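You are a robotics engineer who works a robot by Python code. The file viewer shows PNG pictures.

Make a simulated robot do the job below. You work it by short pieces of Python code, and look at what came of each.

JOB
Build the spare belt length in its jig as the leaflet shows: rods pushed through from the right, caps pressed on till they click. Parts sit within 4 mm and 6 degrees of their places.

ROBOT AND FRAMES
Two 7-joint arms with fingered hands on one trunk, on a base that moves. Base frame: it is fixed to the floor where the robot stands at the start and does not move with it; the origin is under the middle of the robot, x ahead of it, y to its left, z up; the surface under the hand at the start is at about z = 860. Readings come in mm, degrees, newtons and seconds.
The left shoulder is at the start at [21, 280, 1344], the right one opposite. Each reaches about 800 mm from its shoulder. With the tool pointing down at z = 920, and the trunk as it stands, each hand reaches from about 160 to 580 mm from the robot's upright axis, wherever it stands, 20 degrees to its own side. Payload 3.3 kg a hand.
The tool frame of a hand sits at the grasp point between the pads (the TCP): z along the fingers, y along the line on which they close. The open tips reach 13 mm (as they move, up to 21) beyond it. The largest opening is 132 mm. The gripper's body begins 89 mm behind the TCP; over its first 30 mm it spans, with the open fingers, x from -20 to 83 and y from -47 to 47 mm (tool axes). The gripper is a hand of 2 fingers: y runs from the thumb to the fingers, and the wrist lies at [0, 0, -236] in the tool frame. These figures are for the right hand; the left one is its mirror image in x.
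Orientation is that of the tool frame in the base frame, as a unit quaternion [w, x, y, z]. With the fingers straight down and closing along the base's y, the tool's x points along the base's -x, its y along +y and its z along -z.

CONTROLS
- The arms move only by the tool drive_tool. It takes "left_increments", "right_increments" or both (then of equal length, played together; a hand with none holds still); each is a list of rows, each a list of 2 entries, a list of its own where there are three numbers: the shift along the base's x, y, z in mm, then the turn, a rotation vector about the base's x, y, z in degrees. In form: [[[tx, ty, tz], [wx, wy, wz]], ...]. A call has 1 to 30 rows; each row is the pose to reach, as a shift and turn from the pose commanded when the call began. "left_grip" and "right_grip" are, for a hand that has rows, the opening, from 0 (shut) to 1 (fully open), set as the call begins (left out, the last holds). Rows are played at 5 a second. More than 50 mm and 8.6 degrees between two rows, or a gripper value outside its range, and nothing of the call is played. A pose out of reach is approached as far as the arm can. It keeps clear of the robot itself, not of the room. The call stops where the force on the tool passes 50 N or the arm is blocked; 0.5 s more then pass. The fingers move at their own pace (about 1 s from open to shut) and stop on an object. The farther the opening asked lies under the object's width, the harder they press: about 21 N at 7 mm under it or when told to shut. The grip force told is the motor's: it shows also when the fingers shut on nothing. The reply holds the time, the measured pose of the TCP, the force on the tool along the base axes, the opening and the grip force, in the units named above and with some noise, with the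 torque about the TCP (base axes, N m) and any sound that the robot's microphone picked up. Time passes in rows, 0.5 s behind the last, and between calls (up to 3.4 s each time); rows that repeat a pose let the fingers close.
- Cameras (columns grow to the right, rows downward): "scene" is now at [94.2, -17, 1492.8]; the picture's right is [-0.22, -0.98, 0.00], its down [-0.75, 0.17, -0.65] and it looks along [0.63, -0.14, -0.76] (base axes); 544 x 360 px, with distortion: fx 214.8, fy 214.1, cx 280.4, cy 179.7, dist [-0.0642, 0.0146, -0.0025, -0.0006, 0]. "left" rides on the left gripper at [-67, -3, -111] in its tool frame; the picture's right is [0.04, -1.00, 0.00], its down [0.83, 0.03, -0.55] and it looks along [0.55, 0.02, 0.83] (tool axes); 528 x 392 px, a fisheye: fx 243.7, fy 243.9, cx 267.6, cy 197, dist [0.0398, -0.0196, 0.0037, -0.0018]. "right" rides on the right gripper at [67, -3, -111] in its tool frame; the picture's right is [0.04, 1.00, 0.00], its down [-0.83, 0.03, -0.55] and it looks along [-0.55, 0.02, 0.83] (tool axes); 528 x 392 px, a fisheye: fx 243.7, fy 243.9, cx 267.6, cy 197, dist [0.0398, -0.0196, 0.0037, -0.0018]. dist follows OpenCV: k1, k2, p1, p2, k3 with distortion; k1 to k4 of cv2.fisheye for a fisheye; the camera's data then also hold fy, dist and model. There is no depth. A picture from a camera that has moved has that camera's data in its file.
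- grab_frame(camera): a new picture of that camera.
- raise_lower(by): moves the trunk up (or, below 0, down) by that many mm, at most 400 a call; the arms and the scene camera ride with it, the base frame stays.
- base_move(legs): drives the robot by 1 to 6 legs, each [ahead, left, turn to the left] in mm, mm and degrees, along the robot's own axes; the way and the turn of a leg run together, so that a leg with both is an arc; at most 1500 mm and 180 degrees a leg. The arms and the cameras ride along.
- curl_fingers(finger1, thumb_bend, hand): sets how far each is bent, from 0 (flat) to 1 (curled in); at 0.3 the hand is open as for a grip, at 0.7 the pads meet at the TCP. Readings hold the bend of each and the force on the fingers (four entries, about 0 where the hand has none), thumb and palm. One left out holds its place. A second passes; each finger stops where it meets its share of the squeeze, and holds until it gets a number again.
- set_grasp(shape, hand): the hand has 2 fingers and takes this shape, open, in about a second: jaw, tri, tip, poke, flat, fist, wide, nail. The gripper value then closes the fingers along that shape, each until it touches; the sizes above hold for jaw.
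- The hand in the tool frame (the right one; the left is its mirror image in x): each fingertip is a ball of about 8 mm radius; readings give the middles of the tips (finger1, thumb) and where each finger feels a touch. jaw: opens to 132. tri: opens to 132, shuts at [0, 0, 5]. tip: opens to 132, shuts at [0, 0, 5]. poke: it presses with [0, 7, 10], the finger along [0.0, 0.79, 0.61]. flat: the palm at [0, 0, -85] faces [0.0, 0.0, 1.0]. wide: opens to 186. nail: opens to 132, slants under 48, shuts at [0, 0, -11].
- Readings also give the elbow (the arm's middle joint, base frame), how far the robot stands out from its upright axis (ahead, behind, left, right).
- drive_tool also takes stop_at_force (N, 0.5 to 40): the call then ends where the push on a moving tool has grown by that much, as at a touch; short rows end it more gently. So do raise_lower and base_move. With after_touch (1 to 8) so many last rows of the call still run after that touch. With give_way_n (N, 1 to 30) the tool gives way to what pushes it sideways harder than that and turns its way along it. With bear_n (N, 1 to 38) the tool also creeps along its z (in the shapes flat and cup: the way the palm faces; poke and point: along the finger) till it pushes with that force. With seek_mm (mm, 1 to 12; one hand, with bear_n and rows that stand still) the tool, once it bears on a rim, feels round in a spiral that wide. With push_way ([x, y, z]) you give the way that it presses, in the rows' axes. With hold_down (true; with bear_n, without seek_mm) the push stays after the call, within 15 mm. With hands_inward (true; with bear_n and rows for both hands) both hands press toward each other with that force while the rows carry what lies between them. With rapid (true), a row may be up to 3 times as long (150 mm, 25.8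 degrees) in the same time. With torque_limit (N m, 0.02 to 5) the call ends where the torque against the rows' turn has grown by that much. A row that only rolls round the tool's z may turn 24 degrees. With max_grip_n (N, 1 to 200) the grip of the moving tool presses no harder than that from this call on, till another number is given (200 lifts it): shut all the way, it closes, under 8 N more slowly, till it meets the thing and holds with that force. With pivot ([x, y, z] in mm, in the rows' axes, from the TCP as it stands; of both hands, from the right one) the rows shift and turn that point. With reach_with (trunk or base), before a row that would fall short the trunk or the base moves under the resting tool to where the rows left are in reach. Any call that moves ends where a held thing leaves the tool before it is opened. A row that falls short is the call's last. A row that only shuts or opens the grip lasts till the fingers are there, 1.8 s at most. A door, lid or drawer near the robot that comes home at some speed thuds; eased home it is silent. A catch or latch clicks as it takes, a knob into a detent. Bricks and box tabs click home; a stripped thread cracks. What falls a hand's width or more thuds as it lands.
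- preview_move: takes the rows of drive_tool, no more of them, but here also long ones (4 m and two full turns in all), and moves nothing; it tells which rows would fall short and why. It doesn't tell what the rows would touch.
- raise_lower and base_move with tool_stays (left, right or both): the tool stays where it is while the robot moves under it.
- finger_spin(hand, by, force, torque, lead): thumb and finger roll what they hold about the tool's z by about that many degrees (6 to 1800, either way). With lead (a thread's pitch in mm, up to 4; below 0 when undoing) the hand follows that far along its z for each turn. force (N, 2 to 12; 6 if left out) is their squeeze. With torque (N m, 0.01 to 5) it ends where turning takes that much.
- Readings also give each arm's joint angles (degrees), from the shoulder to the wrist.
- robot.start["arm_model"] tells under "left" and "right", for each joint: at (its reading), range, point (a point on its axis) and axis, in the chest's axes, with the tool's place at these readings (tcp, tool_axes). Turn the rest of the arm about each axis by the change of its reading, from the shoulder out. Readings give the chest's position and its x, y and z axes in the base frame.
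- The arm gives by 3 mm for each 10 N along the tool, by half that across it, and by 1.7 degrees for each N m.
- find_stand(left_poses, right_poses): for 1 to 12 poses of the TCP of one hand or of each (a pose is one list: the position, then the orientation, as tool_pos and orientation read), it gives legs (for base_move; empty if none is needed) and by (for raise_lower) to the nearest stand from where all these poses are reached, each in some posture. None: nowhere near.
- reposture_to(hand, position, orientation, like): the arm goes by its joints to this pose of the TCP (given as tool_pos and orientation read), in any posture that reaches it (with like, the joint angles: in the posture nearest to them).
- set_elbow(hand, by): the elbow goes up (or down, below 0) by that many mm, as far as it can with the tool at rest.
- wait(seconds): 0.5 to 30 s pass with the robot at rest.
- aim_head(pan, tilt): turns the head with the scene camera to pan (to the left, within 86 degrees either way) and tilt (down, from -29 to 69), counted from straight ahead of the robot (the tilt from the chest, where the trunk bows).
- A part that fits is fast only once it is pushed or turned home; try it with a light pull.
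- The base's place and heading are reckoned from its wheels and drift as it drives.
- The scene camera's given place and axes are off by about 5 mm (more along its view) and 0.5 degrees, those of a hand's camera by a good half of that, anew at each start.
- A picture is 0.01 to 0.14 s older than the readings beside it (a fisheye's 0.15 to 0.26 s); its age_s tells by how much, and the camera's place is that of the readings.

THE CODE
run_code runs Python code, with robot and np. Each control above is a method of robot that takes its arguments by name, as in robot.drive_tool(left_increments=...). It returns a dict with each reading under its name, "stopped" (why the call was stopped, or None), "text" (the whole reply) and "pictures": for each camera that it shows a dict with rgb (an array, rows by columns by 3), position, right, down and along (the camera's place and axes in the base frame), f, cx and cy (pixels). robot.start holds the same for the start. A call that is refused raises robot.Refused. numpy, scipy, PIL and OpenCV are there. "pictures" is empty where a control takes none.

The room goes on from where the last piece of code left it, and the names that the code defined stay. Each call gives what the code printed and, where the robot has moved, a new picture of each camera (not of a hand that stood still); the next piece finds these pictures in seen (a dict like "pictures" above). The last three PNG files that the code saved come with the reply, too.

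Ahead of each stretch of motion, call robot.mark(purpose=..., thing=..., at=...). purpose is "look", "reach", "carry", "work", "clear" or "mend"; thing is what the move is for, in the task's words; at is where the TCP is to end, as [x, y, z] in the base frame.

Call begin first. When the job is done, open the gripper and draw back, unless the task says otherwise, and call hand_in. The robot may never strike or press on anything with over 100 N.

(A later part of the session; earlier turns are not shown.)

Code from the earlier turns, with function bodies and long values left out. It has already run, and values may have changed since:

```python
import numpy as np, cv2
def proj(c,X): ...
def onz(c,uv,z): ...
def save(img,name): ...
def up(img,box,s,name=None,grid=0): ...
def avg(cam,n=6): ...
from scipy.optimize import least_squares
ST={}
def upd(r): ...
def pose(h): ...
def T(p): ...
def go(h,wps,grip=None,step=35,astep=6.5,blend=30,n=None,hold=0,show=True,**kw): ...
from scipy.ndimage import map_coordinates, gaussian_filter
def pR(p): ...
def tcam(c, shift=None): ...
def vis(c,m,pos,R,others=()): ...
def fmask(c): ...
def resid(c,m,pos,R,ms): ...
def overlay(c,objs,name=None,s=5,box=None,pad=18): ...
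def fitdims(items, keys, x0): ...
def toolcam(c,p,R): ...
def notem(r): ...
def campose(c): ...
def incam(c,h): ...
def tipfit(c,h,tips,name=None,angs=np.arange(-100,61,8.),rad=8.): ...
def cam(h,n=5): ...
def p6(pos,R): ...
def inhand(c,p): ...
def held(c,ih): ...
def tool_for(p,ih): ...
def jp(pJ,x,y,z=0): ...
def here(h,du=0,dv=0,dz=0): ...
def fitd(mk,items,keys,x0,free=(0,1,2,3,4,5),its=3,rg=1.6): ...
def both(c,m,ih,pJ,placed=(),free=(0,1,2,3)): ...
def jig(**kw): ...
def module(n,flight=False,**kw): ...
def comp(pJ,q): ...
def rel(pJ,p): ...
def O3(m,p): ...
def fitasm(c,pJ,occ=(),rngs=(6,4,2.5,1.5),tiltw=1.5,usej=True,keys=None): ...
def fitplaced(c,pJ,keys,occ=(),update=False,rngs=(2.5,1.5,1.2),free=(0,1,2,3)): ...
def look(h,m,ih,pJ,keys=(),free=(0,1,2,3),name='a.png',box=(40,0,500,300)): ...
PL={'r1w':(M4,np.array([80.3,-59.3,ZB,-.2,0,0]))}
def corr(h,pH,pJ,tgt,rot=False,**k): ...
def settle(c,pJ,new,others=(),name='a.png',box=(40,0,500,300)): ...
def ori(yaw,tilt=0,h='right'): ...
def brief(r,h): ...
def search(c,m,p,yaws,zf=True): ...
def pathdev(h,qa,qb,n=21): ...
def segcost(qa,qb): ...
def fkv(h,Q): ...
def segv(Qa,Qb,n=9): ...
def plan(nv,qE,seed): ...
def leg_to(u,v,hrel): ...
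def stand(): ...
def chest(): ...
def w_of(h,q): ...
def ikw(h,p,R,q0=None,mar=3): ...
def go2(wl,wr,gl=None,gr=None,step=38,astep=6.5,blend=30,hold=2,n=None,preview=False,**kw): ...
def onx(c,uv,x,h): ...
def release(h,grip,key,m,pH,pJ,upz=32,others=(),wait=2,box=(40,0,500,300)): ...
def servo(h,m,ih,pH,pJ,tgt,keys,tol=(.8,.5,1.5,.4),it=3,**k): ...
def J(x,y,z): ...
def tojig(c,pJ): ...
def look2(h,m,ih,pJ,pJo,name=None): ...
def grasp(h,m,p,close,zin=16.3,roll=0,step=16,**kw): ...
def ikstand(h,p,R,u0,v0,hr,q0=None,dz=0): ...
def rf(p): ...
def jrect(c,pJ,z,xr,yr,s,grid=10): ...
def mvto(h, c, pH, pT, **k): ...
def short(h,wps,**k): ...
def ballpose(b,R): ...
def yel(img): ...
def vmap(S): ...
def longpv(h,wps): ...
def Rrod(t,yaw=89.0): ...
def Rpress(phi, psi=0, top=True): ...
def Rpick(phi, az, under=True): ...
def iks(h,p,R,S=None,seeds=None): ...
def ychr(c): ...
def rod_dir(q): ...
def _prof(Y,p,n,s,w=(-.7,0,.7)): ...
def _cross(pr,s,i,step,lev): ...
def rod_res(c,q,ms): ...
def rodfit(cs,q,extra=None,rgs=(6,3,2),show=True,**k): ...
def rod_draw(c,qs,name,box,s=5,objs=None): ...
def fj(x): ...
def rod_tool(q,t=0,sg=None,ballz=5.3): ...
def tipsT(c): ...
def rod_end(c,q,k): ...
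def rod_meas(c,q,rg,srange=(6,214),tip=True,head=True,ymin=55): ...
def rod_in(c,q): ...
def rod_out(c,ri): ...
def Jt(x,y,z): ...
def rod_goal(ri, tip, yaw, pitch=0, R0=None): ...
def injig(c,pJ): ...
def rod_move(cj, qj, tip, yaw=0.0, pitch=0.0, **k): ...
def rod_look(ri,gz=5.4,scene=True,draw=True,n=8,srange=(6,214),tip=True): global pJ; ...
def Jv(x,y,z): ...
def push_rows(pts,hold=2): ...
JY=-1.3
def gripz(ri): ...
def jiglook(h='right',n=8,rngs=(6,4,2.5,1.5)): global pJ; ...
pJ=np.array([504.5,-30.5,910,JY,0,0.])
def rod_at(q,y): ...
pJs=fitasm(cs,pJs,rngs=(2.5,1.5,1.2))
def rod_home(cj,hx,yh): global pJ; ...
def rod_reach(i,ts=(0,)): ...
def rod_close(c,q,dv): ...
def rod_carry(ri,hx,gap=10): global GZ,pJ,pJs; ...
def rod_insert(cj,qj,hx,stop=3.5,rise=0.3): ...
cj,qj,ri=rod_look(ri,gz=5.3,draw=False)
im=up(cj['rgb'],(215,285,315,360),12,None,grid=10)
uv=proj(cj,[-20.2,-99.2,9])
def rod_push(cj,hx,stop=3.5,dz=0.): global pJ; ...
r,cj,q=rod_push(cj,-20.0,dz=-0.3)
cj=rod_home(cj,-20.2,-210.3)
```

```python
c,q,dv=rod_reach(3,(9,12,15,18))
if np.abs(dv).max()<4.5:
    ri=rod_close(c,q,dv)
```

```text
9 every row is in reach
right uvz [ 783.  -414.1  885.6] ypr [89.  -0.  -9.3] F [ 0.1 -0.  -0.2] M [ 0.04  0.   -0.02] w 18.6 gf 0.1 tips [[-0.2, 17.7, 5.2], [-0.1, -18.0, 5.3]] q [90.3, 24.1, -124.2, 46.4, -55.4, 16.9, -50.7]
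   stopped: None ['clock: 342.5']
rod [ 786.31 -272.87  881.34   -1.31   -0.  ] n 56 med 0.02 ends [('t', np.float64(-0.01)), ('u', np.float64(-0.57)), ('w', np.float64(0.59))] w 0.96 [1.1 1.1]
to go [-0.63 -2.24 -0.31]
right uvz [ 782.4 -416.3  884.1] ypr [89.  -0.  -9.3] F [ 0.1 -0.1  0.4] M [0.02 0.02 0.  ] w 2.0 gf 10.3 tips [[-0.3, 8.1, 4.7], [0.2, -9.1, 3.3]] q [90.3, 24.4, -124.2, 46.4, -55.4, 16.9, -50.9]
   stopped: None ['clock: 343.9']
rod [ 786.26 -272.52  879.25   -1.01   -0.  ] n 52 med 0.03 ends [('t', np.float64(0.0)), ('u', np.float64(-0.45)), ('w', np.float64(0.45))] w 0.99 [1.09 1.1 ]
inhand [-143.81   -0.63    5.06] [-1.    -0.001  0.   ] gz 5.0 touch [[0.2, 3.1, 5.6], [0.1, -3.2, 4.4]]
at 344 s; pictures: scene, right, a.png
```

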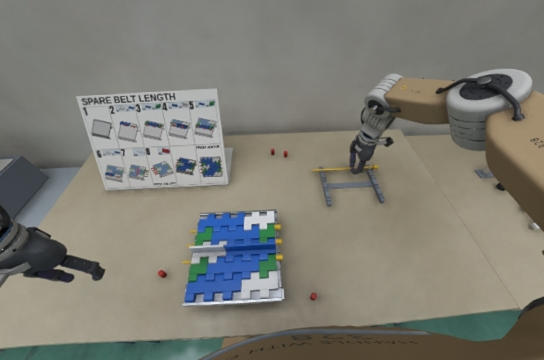

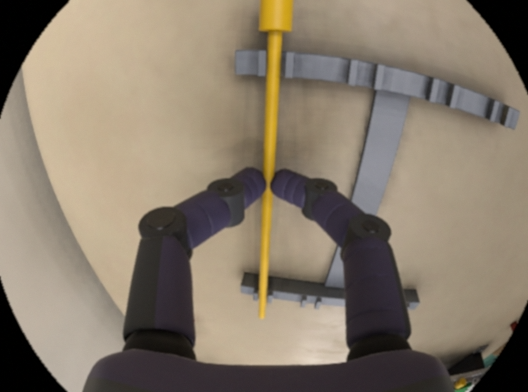

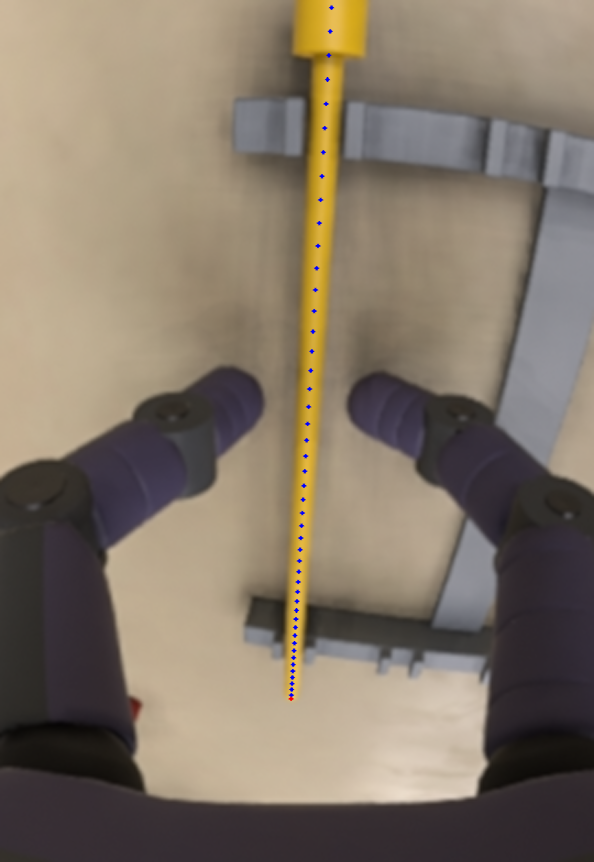

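```python
def rod_carry(ri,hx,gap=12):
    global pJ,GZ,pJs
    GZ=(gripz(ri)+np.mean([t[2] for t in ST['right_touch']]))/2
    pJ=np.array([503.5,-30.3,910,JY,0,0.]); goal=rod_goal(ri,Jt(hx,-100-gap,9),JY)
    wps=[(here('right',0,0,28),None),(goal[0]+Jv(0,-22,0),goal[1]),goal]
    t_=short('right',wps+[(goal[0]+Jv(0,135,0),None)]); print(t_); assert t_.startswith('every')
    robot.mark(purpose='carry',thing='yellow rod',at=[float(x) for x in goal[0]])
    go('right',wps,step=32,blend=14,hold=3)
    cj,qj,ri=rod_look(ri,gz=GZ,draw=False)
    cs=tcam(avg('scene',12)); pJs=fitasm(cs,pJs,rngs=(2.5,1.5,1.2)); sj=injig(cs,pJs)
    q1=rodfit([cj,sj],qj,rgs=(2.5,2),ymin=35)
    showtip(cj,hx); return cj,qj,q1,ri
def showtip(cj,hx,y=-99.2):
    im=up(cj['rgb'],(215,285,315,360),12,None,grid=10); uv=proj(cj,[hx,y,9]); cv2.drawMarker(im,(int((uv[0]-215+.5)*12),int((uv[1]-285+.5)*12)),(255,0,0),cv2.MARKER_CROSS,14,1); save(im,'b.png')
PL['r4gr']=(PL['r4gr'][0],np.array([-39.9,-79.2,1,-0.3,0,0]))
cj,qj,q1,ri=rod_carry(ri,-60.5)
```

```text
every row is in reach
right uvz [ 436.7 -285.8  926.1] ypr [88.5 -0.1  0.3] F [ 0.   0.3 -0.4] M [ 0.02 -0.03  0.02] w 2.2 gf 9.9 tips [[-0.3, 8.1, 4.7], [0.2, -9.1, 3.3]] q [101.2, 21.4, -117.9, 142.1, -66.8, -12.1, 35.1]
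   stopped: None ['clock: 348.0']
asm [504.23 -29.79 909.67  -1.18  -0.35   0.29] n 408 med 0.21
rod [ -61.19 -113.61   12.11   -0.24   -0.39] n 47 med 0.03 ends [('t', np.float64(0.0)), ('u', np.float64(-0.01)), ('w', np.float64(0.01))] w 0.95 [1.05 1.07]
inhand [-143.69   -0.21    5.52] [-1.     0.001  0.004]
asm [497.28 -29.79 908.33  -0.91  -0.23   0.08] n 1025 med 0.22
rod [ -61.14 -113.8    12.27   -0.28    0.14] n 47 med 0.03 ends [('t', np.float64(0.03)), ('u', np.float64(0.03)), ('w', np.float64(0.05))] w 0.95 [1.07 1.09]
rod [ -61.14 -113.8    12.27   -0.28    0.14] n 42 med 0.04 ends [('t', np.float64(-0.85)), ('h', np.float64(0.22))] w 1.62 [1.08 1.15 1.15]
at 348 s; pictures: scene, right, b.png
```

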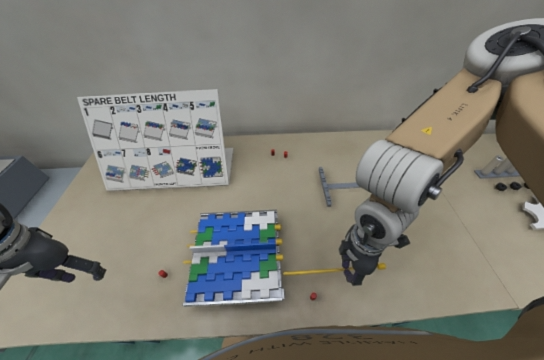

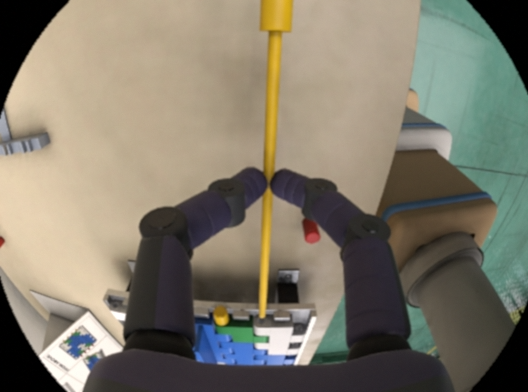

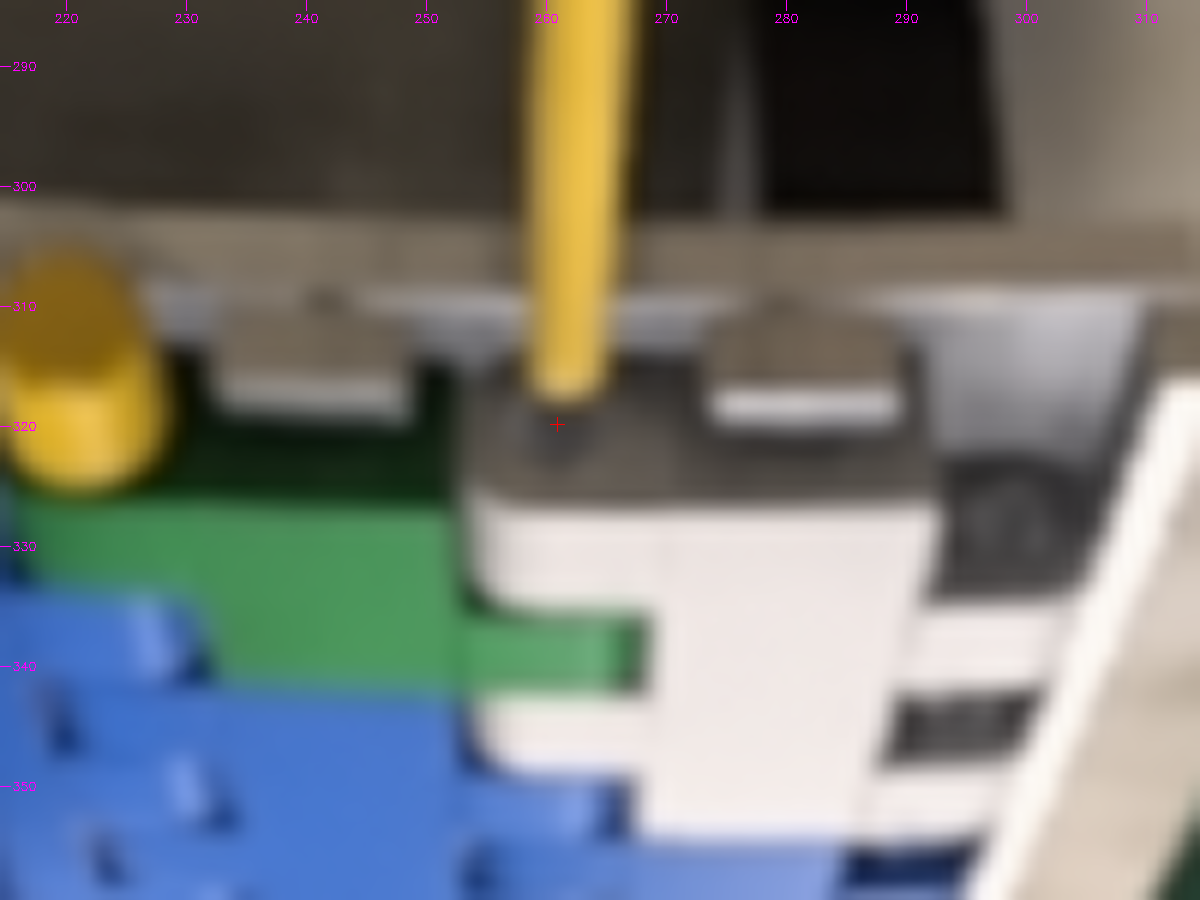

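```python
qm=(qj+q1)/2
p0,R0=pose('right'); p1,R1=rod_move(cj,qm,[-60.4,-101.8,9.1],yaw=0.,pitch=0.)
r=go('right',[(p1-Jv(0,5,0),R1),(p1,R1)],n=3,hold=2,blend=1)
cj,qj,ri=rod_look(ri,gz=GZ,draw=False); showtip(cj,-60.4)
if abs(qj[0]+60.4)<0.9 and abs(qj[2]-9)<1.0:
    r,cj,q=rod_push(cj,-60.2,dz=float(9-rod_at(qj,cj['tp'][1])[2]))
```

```text
cmd [ 1.42 11.89 -3.4 ] rot [0.12 0.   0.26]
right uvz [ 438.1 -273.1  922.2] ypr [88.5 -0.   0.3] F [-0.5  0.   0.1] M [0.   0.03 0.  ] w 2.2 gf 10.8 tips [[-0.3, 8.1, 4.7], [0.2, -9.1, 3.3]] q [100.4, 19.2, -117.3, 139.8, -66.8, -11.7, 35.3]
   stopped: None ['clock: 349.1']
asm [502.76 -28.76 910.15  -1.23  -0.49   0.2 ] n 427 med 0.22
rod [ -58.49 -101.87    7.34   -0.2    -0.43] n 47 med 0.03 ends [('t', np.float64(-0.0)), ('u', np.float64(-0.03)), ('w', np.float64(0.03))] w 0.94 [1.06 1.07]
inhand [-143.72   -0.24    5.67] [-1.     0.001  0.005]
at 349 s; pictures: scene, right, b.png
```

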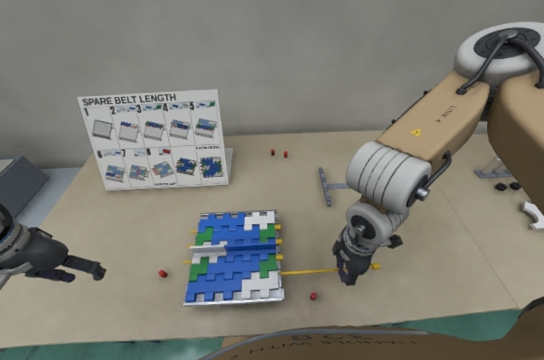

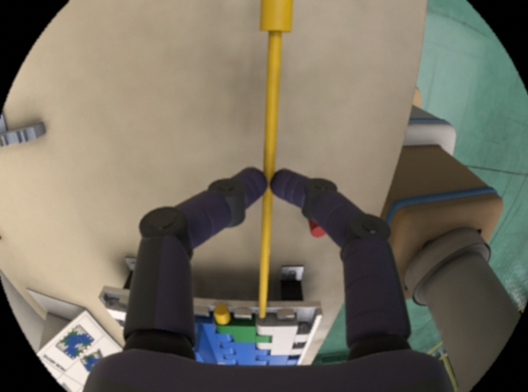

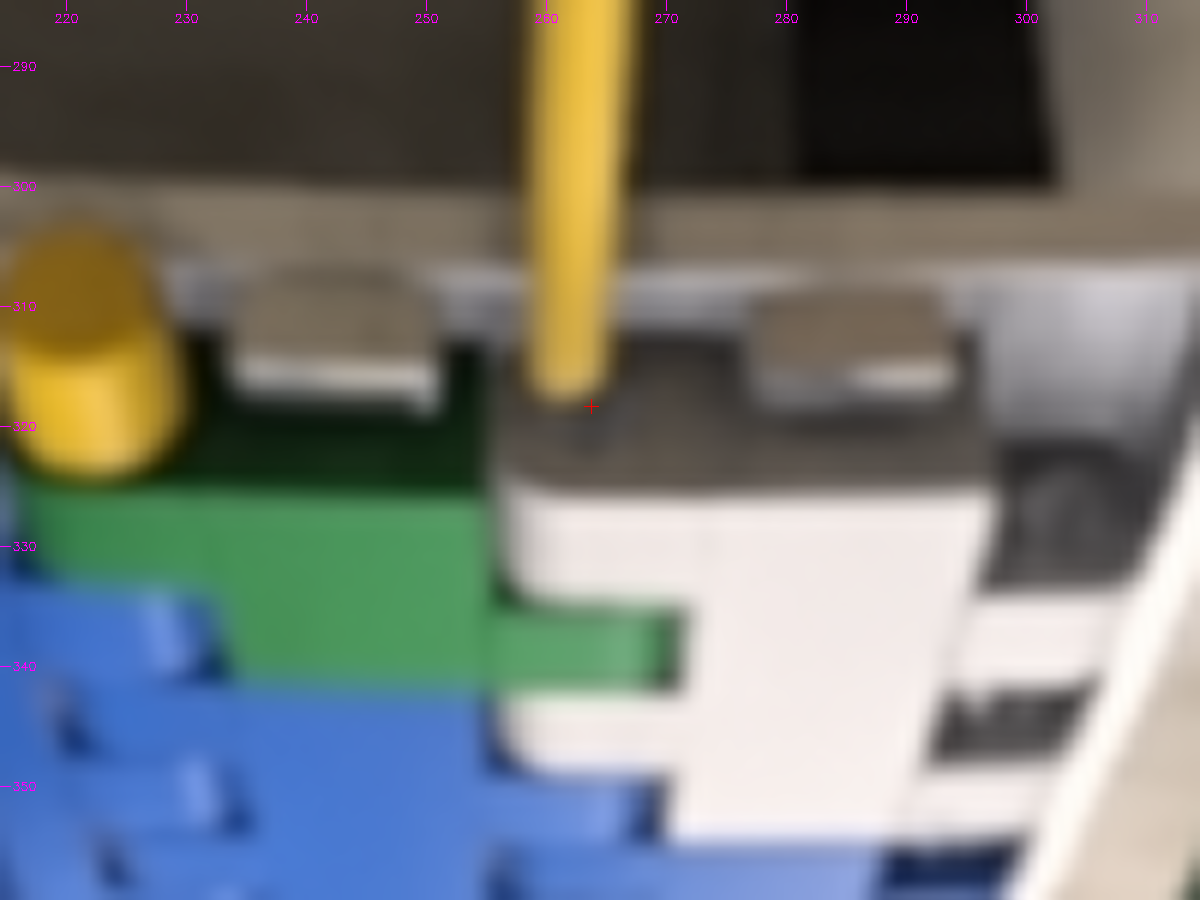

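```python
pJ[3]=JY; pJ[4:]=0
r=upd(robot.drive_tool(right_increments=push_rows([(-1.5,0,1.4),(-1.5,1.5,1.4)],2),stop_at_force=3)); brief(r,'right')
cj,qj,ri=rod_look(ri,gz=GZ,draw=False); showtip(cj,-60.4)
if abs(qj[0]+60.4)<0.9 and abs(qj[2]-9)<1.0:
    r,cj,q=rod_push(cj,-60.2,dz=float(9-rod_at(qj,cj['tp'][1])[2]))
```

```text
right uvz [ 437.2 -272.8  924.5] ypr [88.3 -0.   0.3] F [-0.3  0.2  0.2] M [-0.05 -0.01  0.02] w 2.2 gf 10.6 tips [[-0.3, 8.1, 4.7], [0.2, -9.1, 3.3]] q [100.4, 18.6, -117.1, 140.2, -66.9, -11.7, 36.3]
   stopped: None ['clock: 350.1']
asm [503.58 -29.81 911.83  -1.4   -0.56   0.18] n 426 med 0.21
rod [ -59.52 -100.83    7.99   -0.19   -0.41] n 47 med 0.03 ends [('t', np.float64(-0.0)), ('u', np.float64(-0.03)), ('w', np.float64(0.03))] w 0.96 [1.05 1.07]
inhand [-143.71   -0.25    5.68] [-1.     0.001  0.005]
at 350 s; pictures: scene, b.png
```

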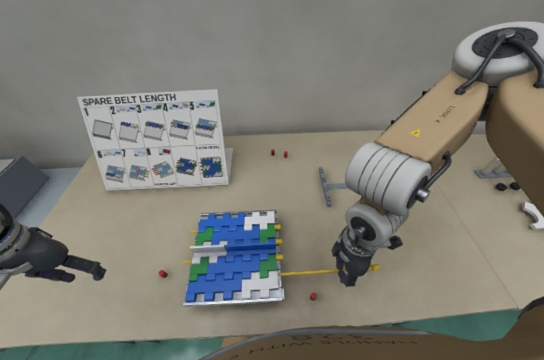

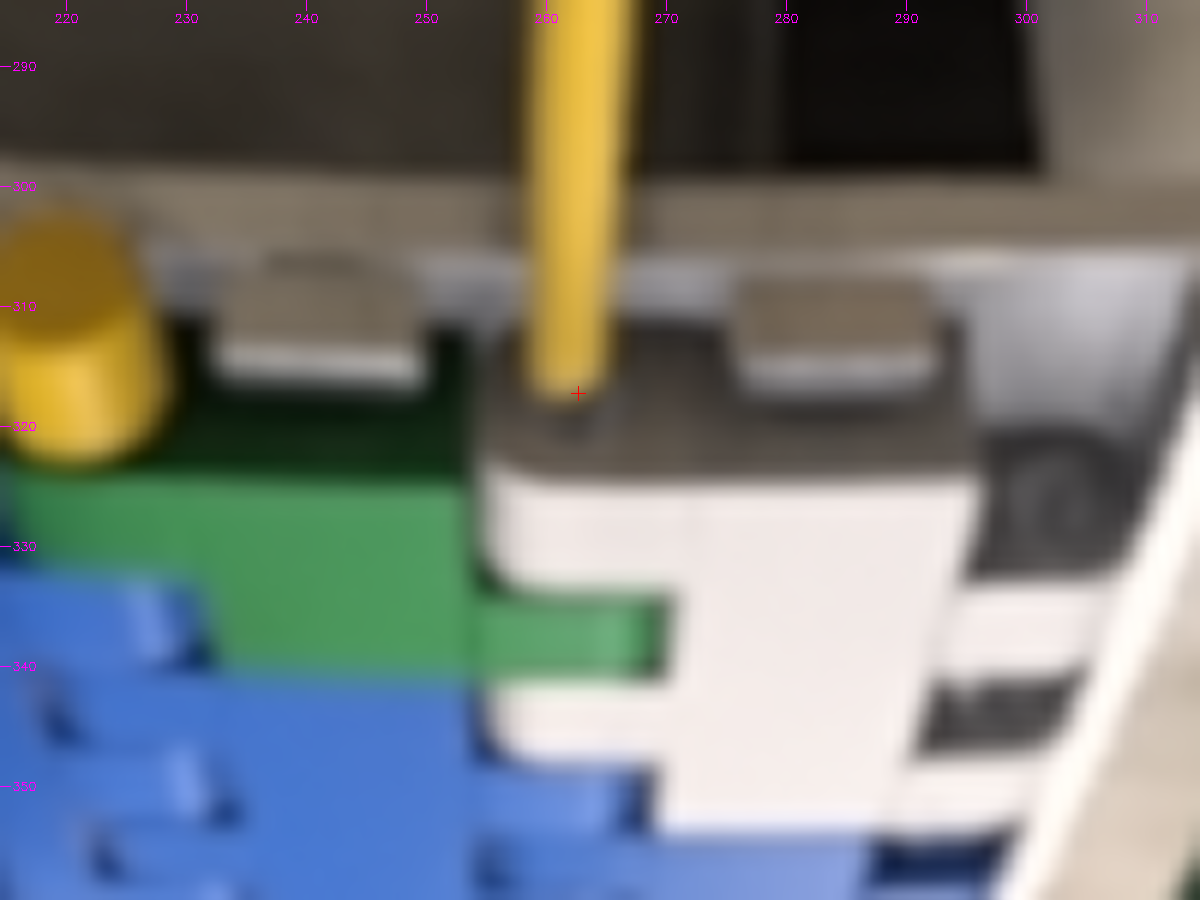

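```python
pJ[3]=JY; pJ[4:]=0; dy=-119-cj['tp'][1]; dx=-60.2-cj['tp'][0]; dz=float(9-rod_at(qj,cj['tp'][1])[2]); print(dx,dz)
pts=[(-0.7,1.0,0.9),(-0.7,3,0.9),(-0.7,7,0.9)]
for y in np.linspace(16,dy,9):
    f=np.clip((y-7)/30,0,1); pts.append((-0.7+(dx+0.7)*f,y,0.9+(dz+0.2-0.9)*f))
robot.mark(purpose='work',thing='yellow rod',at=[float(x) for x in pose('right')[0]+Jv(*pts[-1])])
r=upd(robot.drive_tool(right_increments=push_rows(pts,2),stop_at_force=3.5)); brief(r,'right'); print(r.get('right_touch'), T(r['right_mean force']) if 'right_mean force' in r else None)
cj=jiglook()
q=rodfit(cj,[-60.2,cj['tp'][1]+143,9,0,0],extra=lambda x:[(rod_at(x,-100)[2]-9)*2,x[4]*2],rgs=(8,4,2.5,2),srange=(130,214),tip=False)
print('tip y',q[1].round(1),'head end',(q[:3]-236*rod_dir(q)).round(2))
up(cj['rgb'],(100,0,440,360),2.8,'a.png')
```

```text
0.11417110209191605 -0.0296451444793302
right uvz [ 440.6 -147.6  923.8] ypr [88.8 -0.4  0.3] F [-0.6 -0.2  0.4] M [ 0.02  0.04 -0.02] w 1.4 gf 9.7 tips [[-0.3, 8.1, 4.7], [-0.6, -7.5, 3.5]] q [99.4, -3.3, -110.4, 118.1, -67.0, -2.0, 38.3]
   stopped: None ['clock: 356.1']
[[0.2, 2.8, 6.0], [-0.2, -1.7, 5.8]] [-0.60135246 -0.21994368  0.39      ]
asm [503.86 -30.18 910.15  -1.52  -0.5   -0.  ] n 800 med 0.22
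tcp in jig [ -59.98 -119.06   14.17]
rod [-60.64  24.78   9.     0.19  -0.  ] n 19 med 0.03 ends [('u', np.float64(0.02)), ('w', np.float64(-0.02))] w 0.97 [1.05 1.06]
tip y 24.8 head end [ -59.85 -211.22    9.  ]
at 356 s; pictures: scene, right, a.png
```

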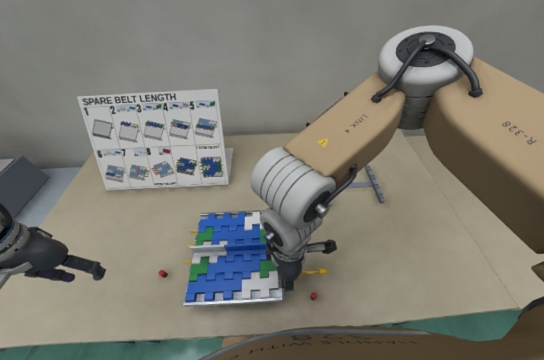

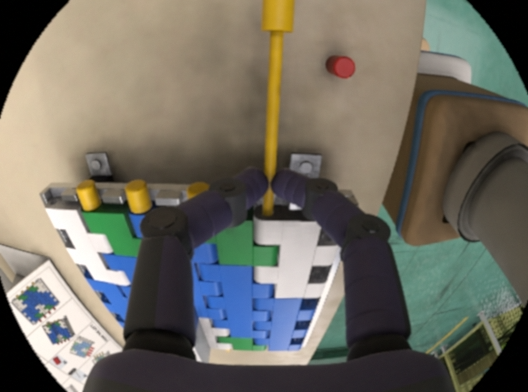

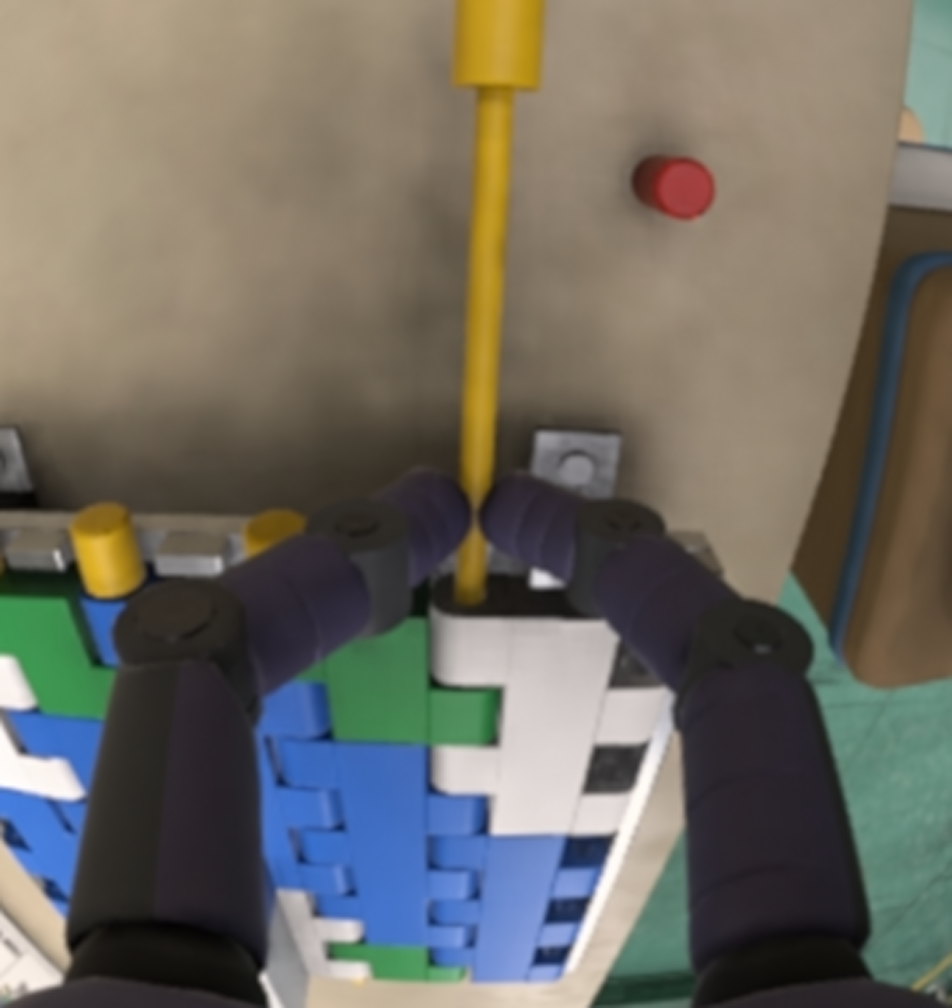

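```python
cCap2=cam('right',12); pJCap2=np.array(pJ)
cj=rod_home(cj,-60.2,-211.2)
```

```text
right uvz [ 438.1 -254.8  922.3] ypr [88.9 -0.5  0.3] F [0.3 0.2 0.2] M [ 0.01 -0.03  0.02] w 27.3 gf 0.0 tips [[-0.1, 20.5, 5.5], [0.2, -21.5, 4.5]] q [99.7, 15.7, -115.2, 137.7, -67.3, -10.7, 36.7]
   stopped: None ['clock: 358.6']
asm [504.13 -33.2  910.29  -1.3   -0.3    0.11] n 498 med 0.22
tcp in jig [ -60.96 -223.05   12.78]
rod [-60.96  26.21  11.23  -0.15   1.02] n 21 med 0.03 ends [('h', np.float64(1.95)), ('u', np.float64(0.11)), ('w', np.float64(0.27))] w 1.09 [0.94 0.95 0.93]
head end [ -61.57 -209.76    7.03]
right uvz [ 441.4 -151.2  923.5] ypr [88.9 -0.4  0.3] F [-1.4 -0.2  0.2] M [-0.03 -0.02  0.  ] w 0.3 gf 11.9 tips [[-0.2, 4.8, 5.6], [0.4, -4.4, 3.4]] q [99.1, -2.4, -110.0, 118.9, -67.6, -2.3, 38.2]
   stopped: None ['clock: 364.1']
asm [503.34 -26.87 910.24  -1.44  -0.51  -0.12] n 821 med 0.23
tcp in jig [ -58.69 -125.83   13.52]
at 364 s; pictures: scene, right, b.png, a.png
```

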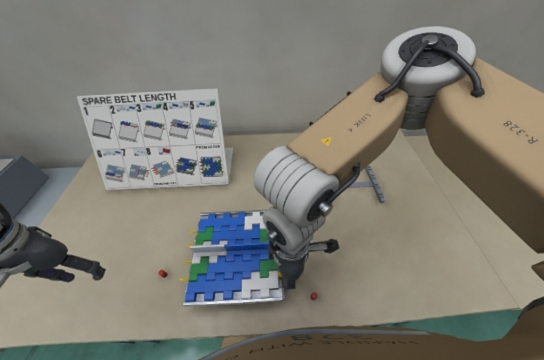

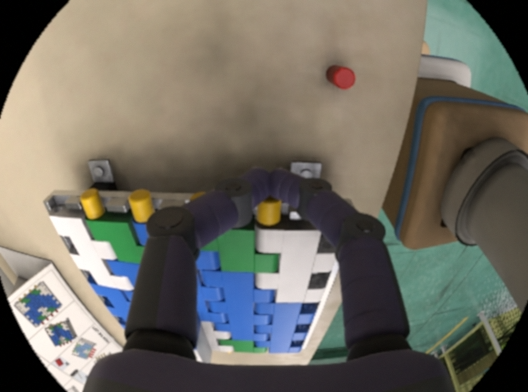

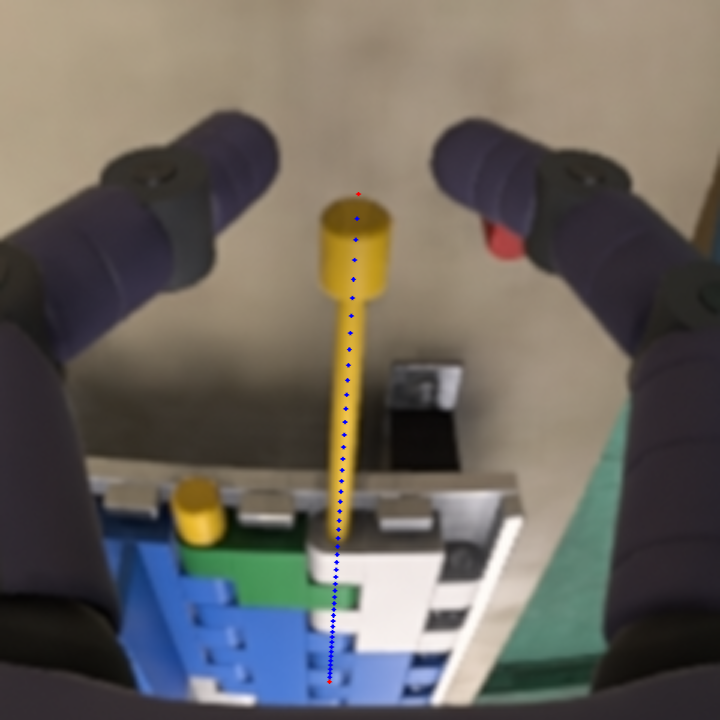

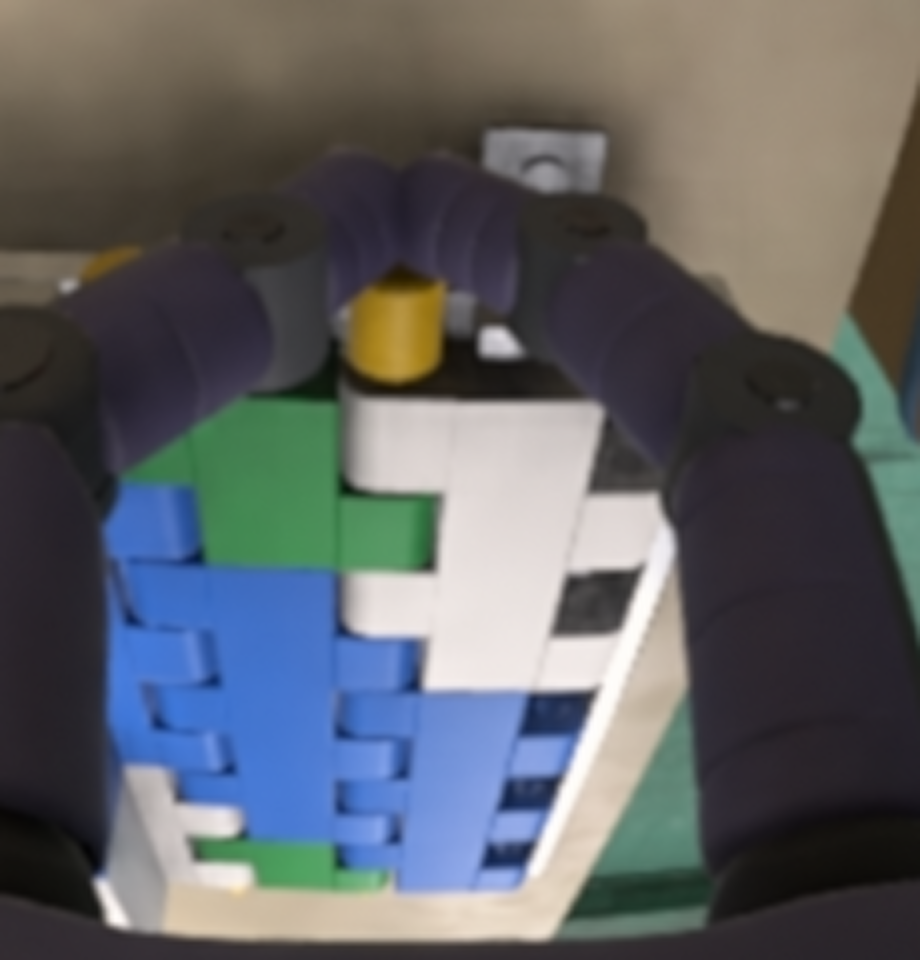

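```python
pJ[3]=JY; pJ[4:]=0
r=upd(robot.drive_tool(right_increments=push_rows([(-0.5,2.5,0),(-1.0,5.2,0)],2),stop_at_force=5)); brief(r,'right'); print(T(r['right_mean force']) if 'right_mean force' in r else None)
cj=jiglook(); up(cj['rgb'],(170,130,400,370),4,'a.png')
cs=tcam(avg('scene',16)); up(cs['rgb'],(150,195,330,315),7.5,'s.png',grid=20)
cl=cam('left',12); up(cl['rgb'],(30,90,230,310),4.5,'b.png',grid=20)
up(cCap2['rgb'],(315,45,370,90),16,'c.png',grid=10)
```

```text
right uvz [ 441.1 -149.7  923.6] ypr [88.9 -0.1  0.3] F [ 1.4 -5.   0.5] M [-0.01 -0.03 -0.02] w 0.3 gf 12.7 tips [[-0.2, 4.8, 5.6], [0.1, -6.5, 5.4]] q [99.1, -3.0, -109.9, 118.2, -67.9, -1.9, 38.2]
   stopped: stopped in row 4 (right hand): the force on the tool changed by as much as was asked; the commanded pose now lies on the row's line, as far along as the tool got ['clock: 365.3', "stopped in row 4 (right hand): the force on the tool changed by as much as was asked; the commanded pose now lies on the row's line, as far along as the tool got"]
[ 1.39869329 -4.96175947  0.51      ]
asm [503.39 -29.55 910.92  -1.58  -0.54  -0.03] n 806 med 0.23
tcp in jig [ -58.83 -121.8    13.17]
at 365 s; pictures: scene, s.png, b.png, c.png
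```

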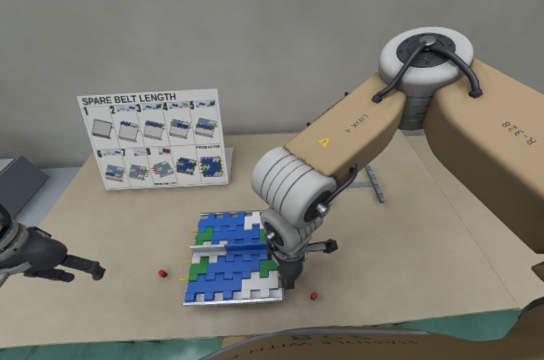

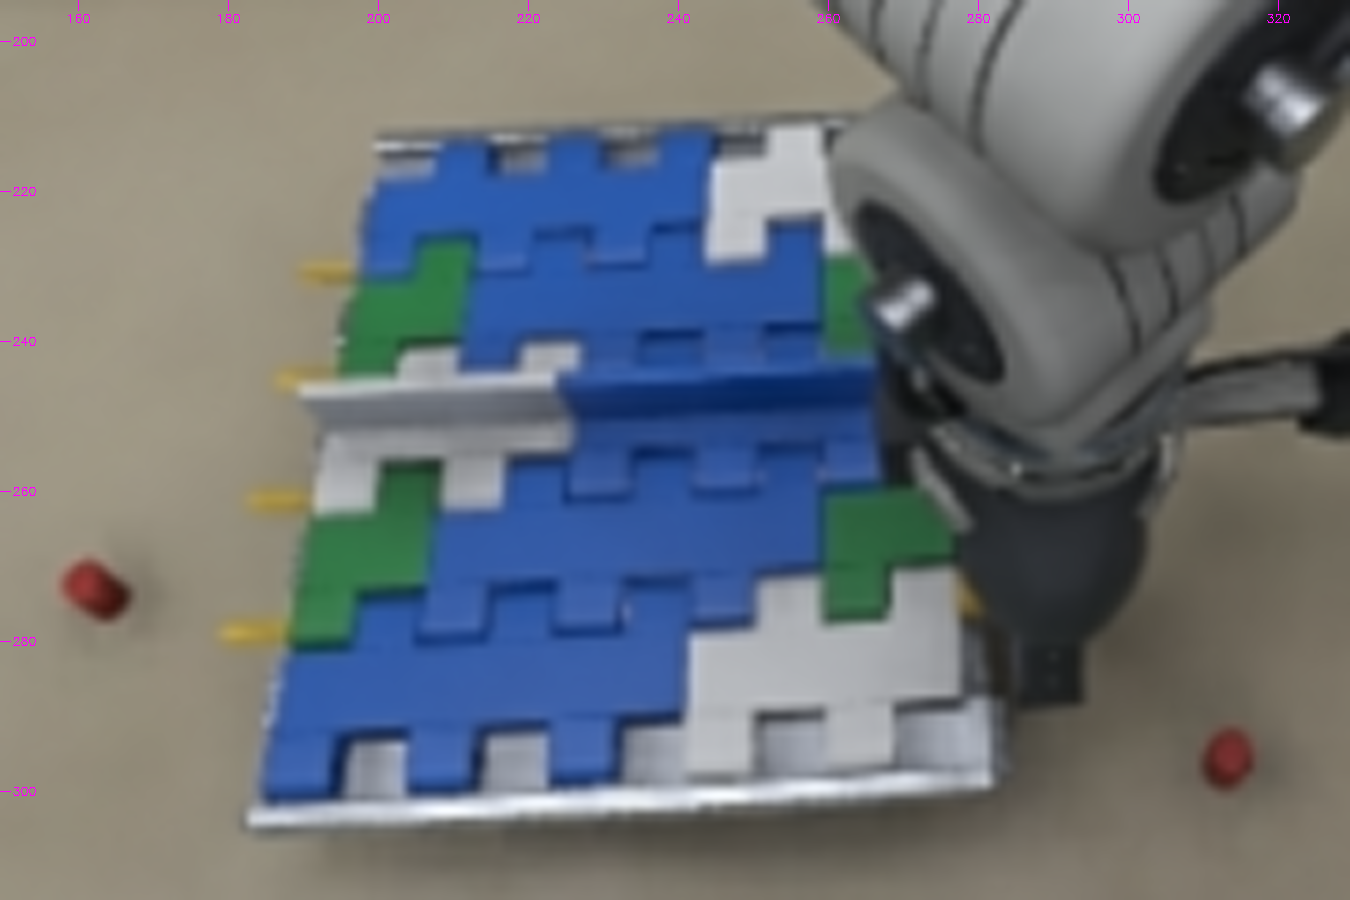

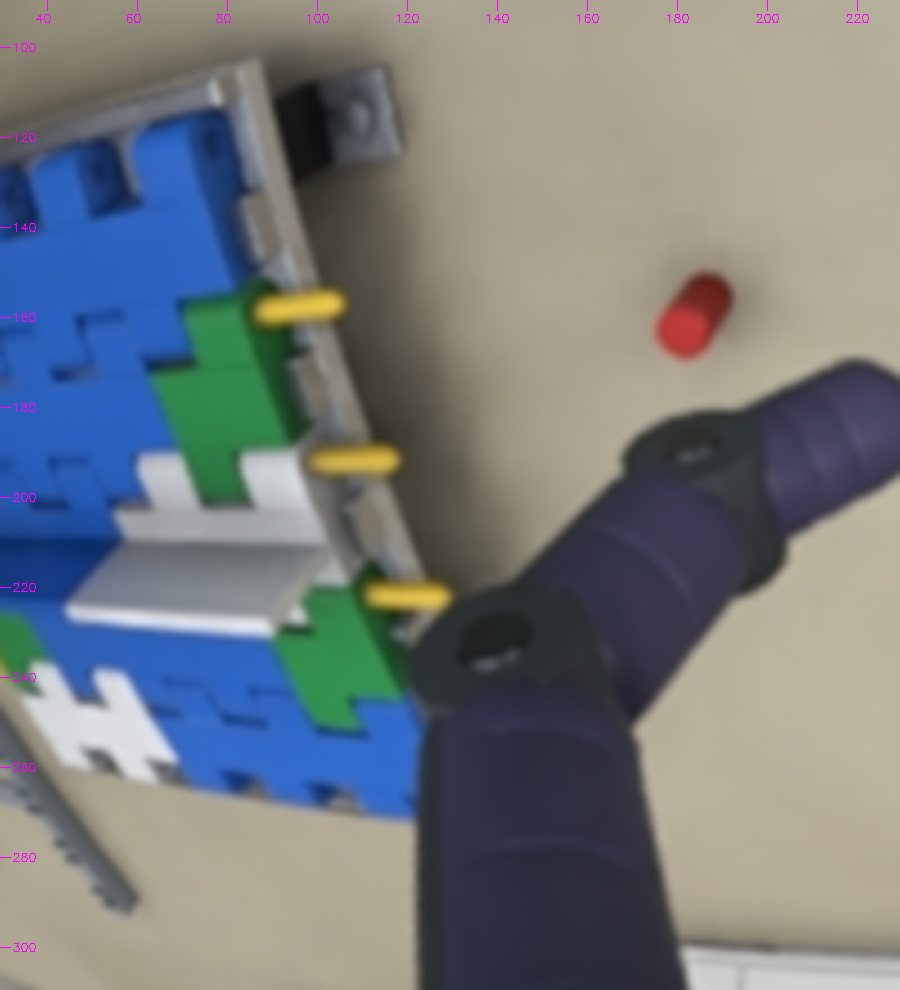

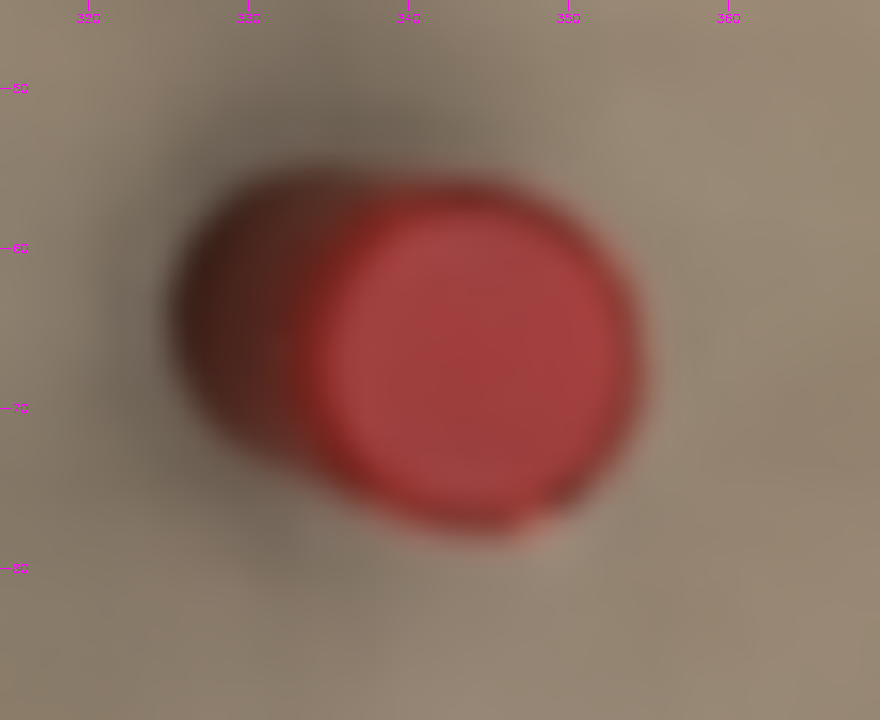

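```python
from scipy.spatial import ConvexHull
CAP=dict(R=7.,L=24.,ch=0.8)
def cap_pts(P,d):
    d=np.asarray(d,float); d=d/np.linalg.norm(d); a=np.cross(d,[.3,.5,.81]); a/=np.linalg.norm(a); b=np.cross(d,a)
    t=np.linspace(0,2*np.pi,72,endpoint=False)[:,None]; ring=np.cos(t)*a+np.sin(t)*b; R,L,ch=CAP['R'],CAP['L'],CAP['ch']; P=np.asarray(P,float)
    return np.concatenate([P+R*ring,P-(L-ch)*d+R*ring,P-L*d+(R-ch)*ring])
def cap_hull(c,P,d):
    uv=proj(c,cap_pts(P,d)); return uv[ConvexHull(uv).vertices]
def hull_sd(hv,pts):
    e=np.roll(hv,-1,0)-hv; n=np.stack([e[:,1],-e[:,0]],1); n/=np.linalg.norm(n,axis=1)[:,None]+1e-12
    return ((pts[:,None]-hv[None])*n[None]).sum(2).max(1)
def redness(rgb):
    rgb=np.asarray(rgb,np.float32); return (rgb[...,0]-(rgb[...,1]+rgb[...,2])/2-.6*np.abs(rgb[...,1]-rgb[...,2]))/(rgb.mean(-1)+15)
def cap_meas(c,P,d,rg,n=64,mask=None):
    hv=cap_hull(c,P,d); cl_=np.r_[hv,hv[:1]]; s=np.r_[0,np.cumsum(np.linalg.norm(np.diff(cl_,axis=0),axis=1))]
    t=np.linspace(0,s[-1],n,endpoint=False); f=lambda t: np.stack([np.interp(t%s[-1],s,cl_[:,k]) for k in (0,1)],1)
    p=f(t); tv=f(t+.8)-f(t-.8); tv/=np.linalg.norm(tv,axis=1)[:,None]; nv=np.stack([tv[:,1],-tv[:,0]],1)
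    im=np.asarray(c['rgb'],np.float32); H,W=im.shape[:2]; ss=np.arange(-rg-3.5,rg+3.51,.25); out=[]; fm=fmask(c)
    for pi,ni in zip(p,nv):
        X=pi+ss[:,None]*ni
        if X.min()<1 or X[:,0].max()>W-2 or X[:,1].max()>H-2: continue
        if mask is not None and mask(pi): continue
        pr=np.stack([map_coordinates(im[...,k],[X[:,1],X[:,0]],order=1) for k in range(3)],1); rd=redness(pr)
        if rd.max()<.35: continue
        i0=np.where(rd>max(.3,.5*rd.max()))[0]; j=i0[-1]
        if j<8 or j>len(ss)-11: continue
        ci=pr[max(j-9,0):j-4].mean(0); co=pr[j+7:j+12].mean(0)
        if redness(co)>.3 or np.linalg.norm(co-ci)<18: continue
        a=(pr-ci)@(co-ci)/((co-ci)@(co-ci)); k=j-6
        while k<len(ss)-2 and a[k+1]<.5: k+=1
        if a[k+1]<.5 or a[k]>.5: continue
        e=ss[k]+.25*(.5-a[k])/(a[k+1]-a[k]); q=pi+e*ni; o=pi+(e+2.5)*ni
        if fm[int(round(o[1])),int(round(o[0]))] and co.max()<100: continue
        out.append(q)
    return np.array(out).reshape(-1,2)
def cap_find(c,P,d,rad=25):
    uv=proj(c,np.asarray(P)-CAP['L']/2*np.asarray(d)); m=(redness(c['rgb'])>.42).astype(np.uint8); nl,lab,st,ce=cv2.connectedComponentsWithStats(m)
    k=[i for i in range(1,nl) if st[i,4]>5 and np.linalg.norm(ce[i]-uv)<rad]
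    if not k: return None
    i=min(k,key=lambda i:np.linalg.norm(ce[i]-uv)); return ce[i]
def cap_stand(c,P,zw=1.,z0=860.,show=True,rad=25):
    P=np.array(P,float); d=np.array([0,0,-1.]); ce=cap_find(c,P,d,rad); P[:2]=onz(c,ce,P[2]+13)[:2]
    for rg in (4,2.5,2):
        ms=cap_meas(c,P,d,rg); s=least_squares(lambda x:np.r_[hull_sd(cap_hull(c,x,d),ms),(x[2]-z0)*zw],P,loss='soft_l1',f_scale=.3); P=s.x
    if show: print('cap',P.round(2),'n',len(ms),'med',np.median(np.abs(s.fun)).round(2))
    return P
def cap_draw(c,P,d,name,pad=22,s=9,ms=None,extra=()):
    hv=cap_hull(c,P,d); H,W=c['rgb'].shape[:2]; box=(int(max(hv[:,0].min()-pad,0)),int(max(hv[:,1].min()-pad,0)),int(min(hv[:,0].max()+pad,W)),int(min(hv[:,1].max()+pad,H)))
    s=min(s,1100/(box[2]-box[0]),900/(box[3]-box[1])); im=up(c['rgb'],box,s); f=lambda uv:np.round(((np.asarray(uv)-box[:2]+.5)*s-.5)*16).astype(np.int32)
    cv2.polylines(im,[f(hv)],True,(0,255,255),1,cv2.LINE_AA,4)
    for q in ([] if ms is None else ms): cv2.circle(im,tuple(map(int,f(q))),30,(0,255,0),-1,cv2.LINE_AA,4)
    for X in extra: cv2.circle(im,tuple(map(int,f(proj(c,X)))),30,(0,0,255),-1,cv2.LINE_AA,4)
    save(im,name)
DN=np.array([0,0,-1.])
pJl=fitasm(cl,np.array([504,-29.5,909,JY,0,0.]),rngs=(4,2.5,1.5))
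for c_,P0,z0,nm in ((cCap2,[400,-213,860],pJCap2[2]-49,'a.png'),(cl,[473,162,860],pJl[2]-49,'b.png')):
    P0[2]=z0; CAP.update(R=7.,L=24.); P=cap_stand(c_,P0,5,z0)
    for it in range(3):
        ms=cap_meas(c_,P,DN,2.5)
        def f(x): CAP.update(R=x[2],L=x[3]); return hull_sd(cap_hull(c_,[x[0],x[1],z0],DN),ms)
        s=least_squares(f,[P[0],P[1],CAP['R'],CAP['L']],loss='soft_l1',f_scale=.3); f(s.x); P=np.array([s.x[0],s.x[1],z0])
    print(s.x.round(2),z0,len(ms),np.median(np.abs(s.fun))); cap_draw(c_,P,DN,nm,ms=ms,s=14)
```

```text
asm [504.   -29.28 908.49  -1.44  -0.19   0.26] n 990 med 0.21
cap [ 396.68 -207.79  861.06] n 64 med 0.45
[ 396.47 -207.74    6.77   23.24] 861.1498338682005 64 0.09302519304894633
cap [477.1  160.69 859.46] n 64 med 0.46
[477.99 159.87   6.58  22.02] 859.4865127811007 64 0.07132564718449239
at 365 s; pictures: a.png, b.png
```

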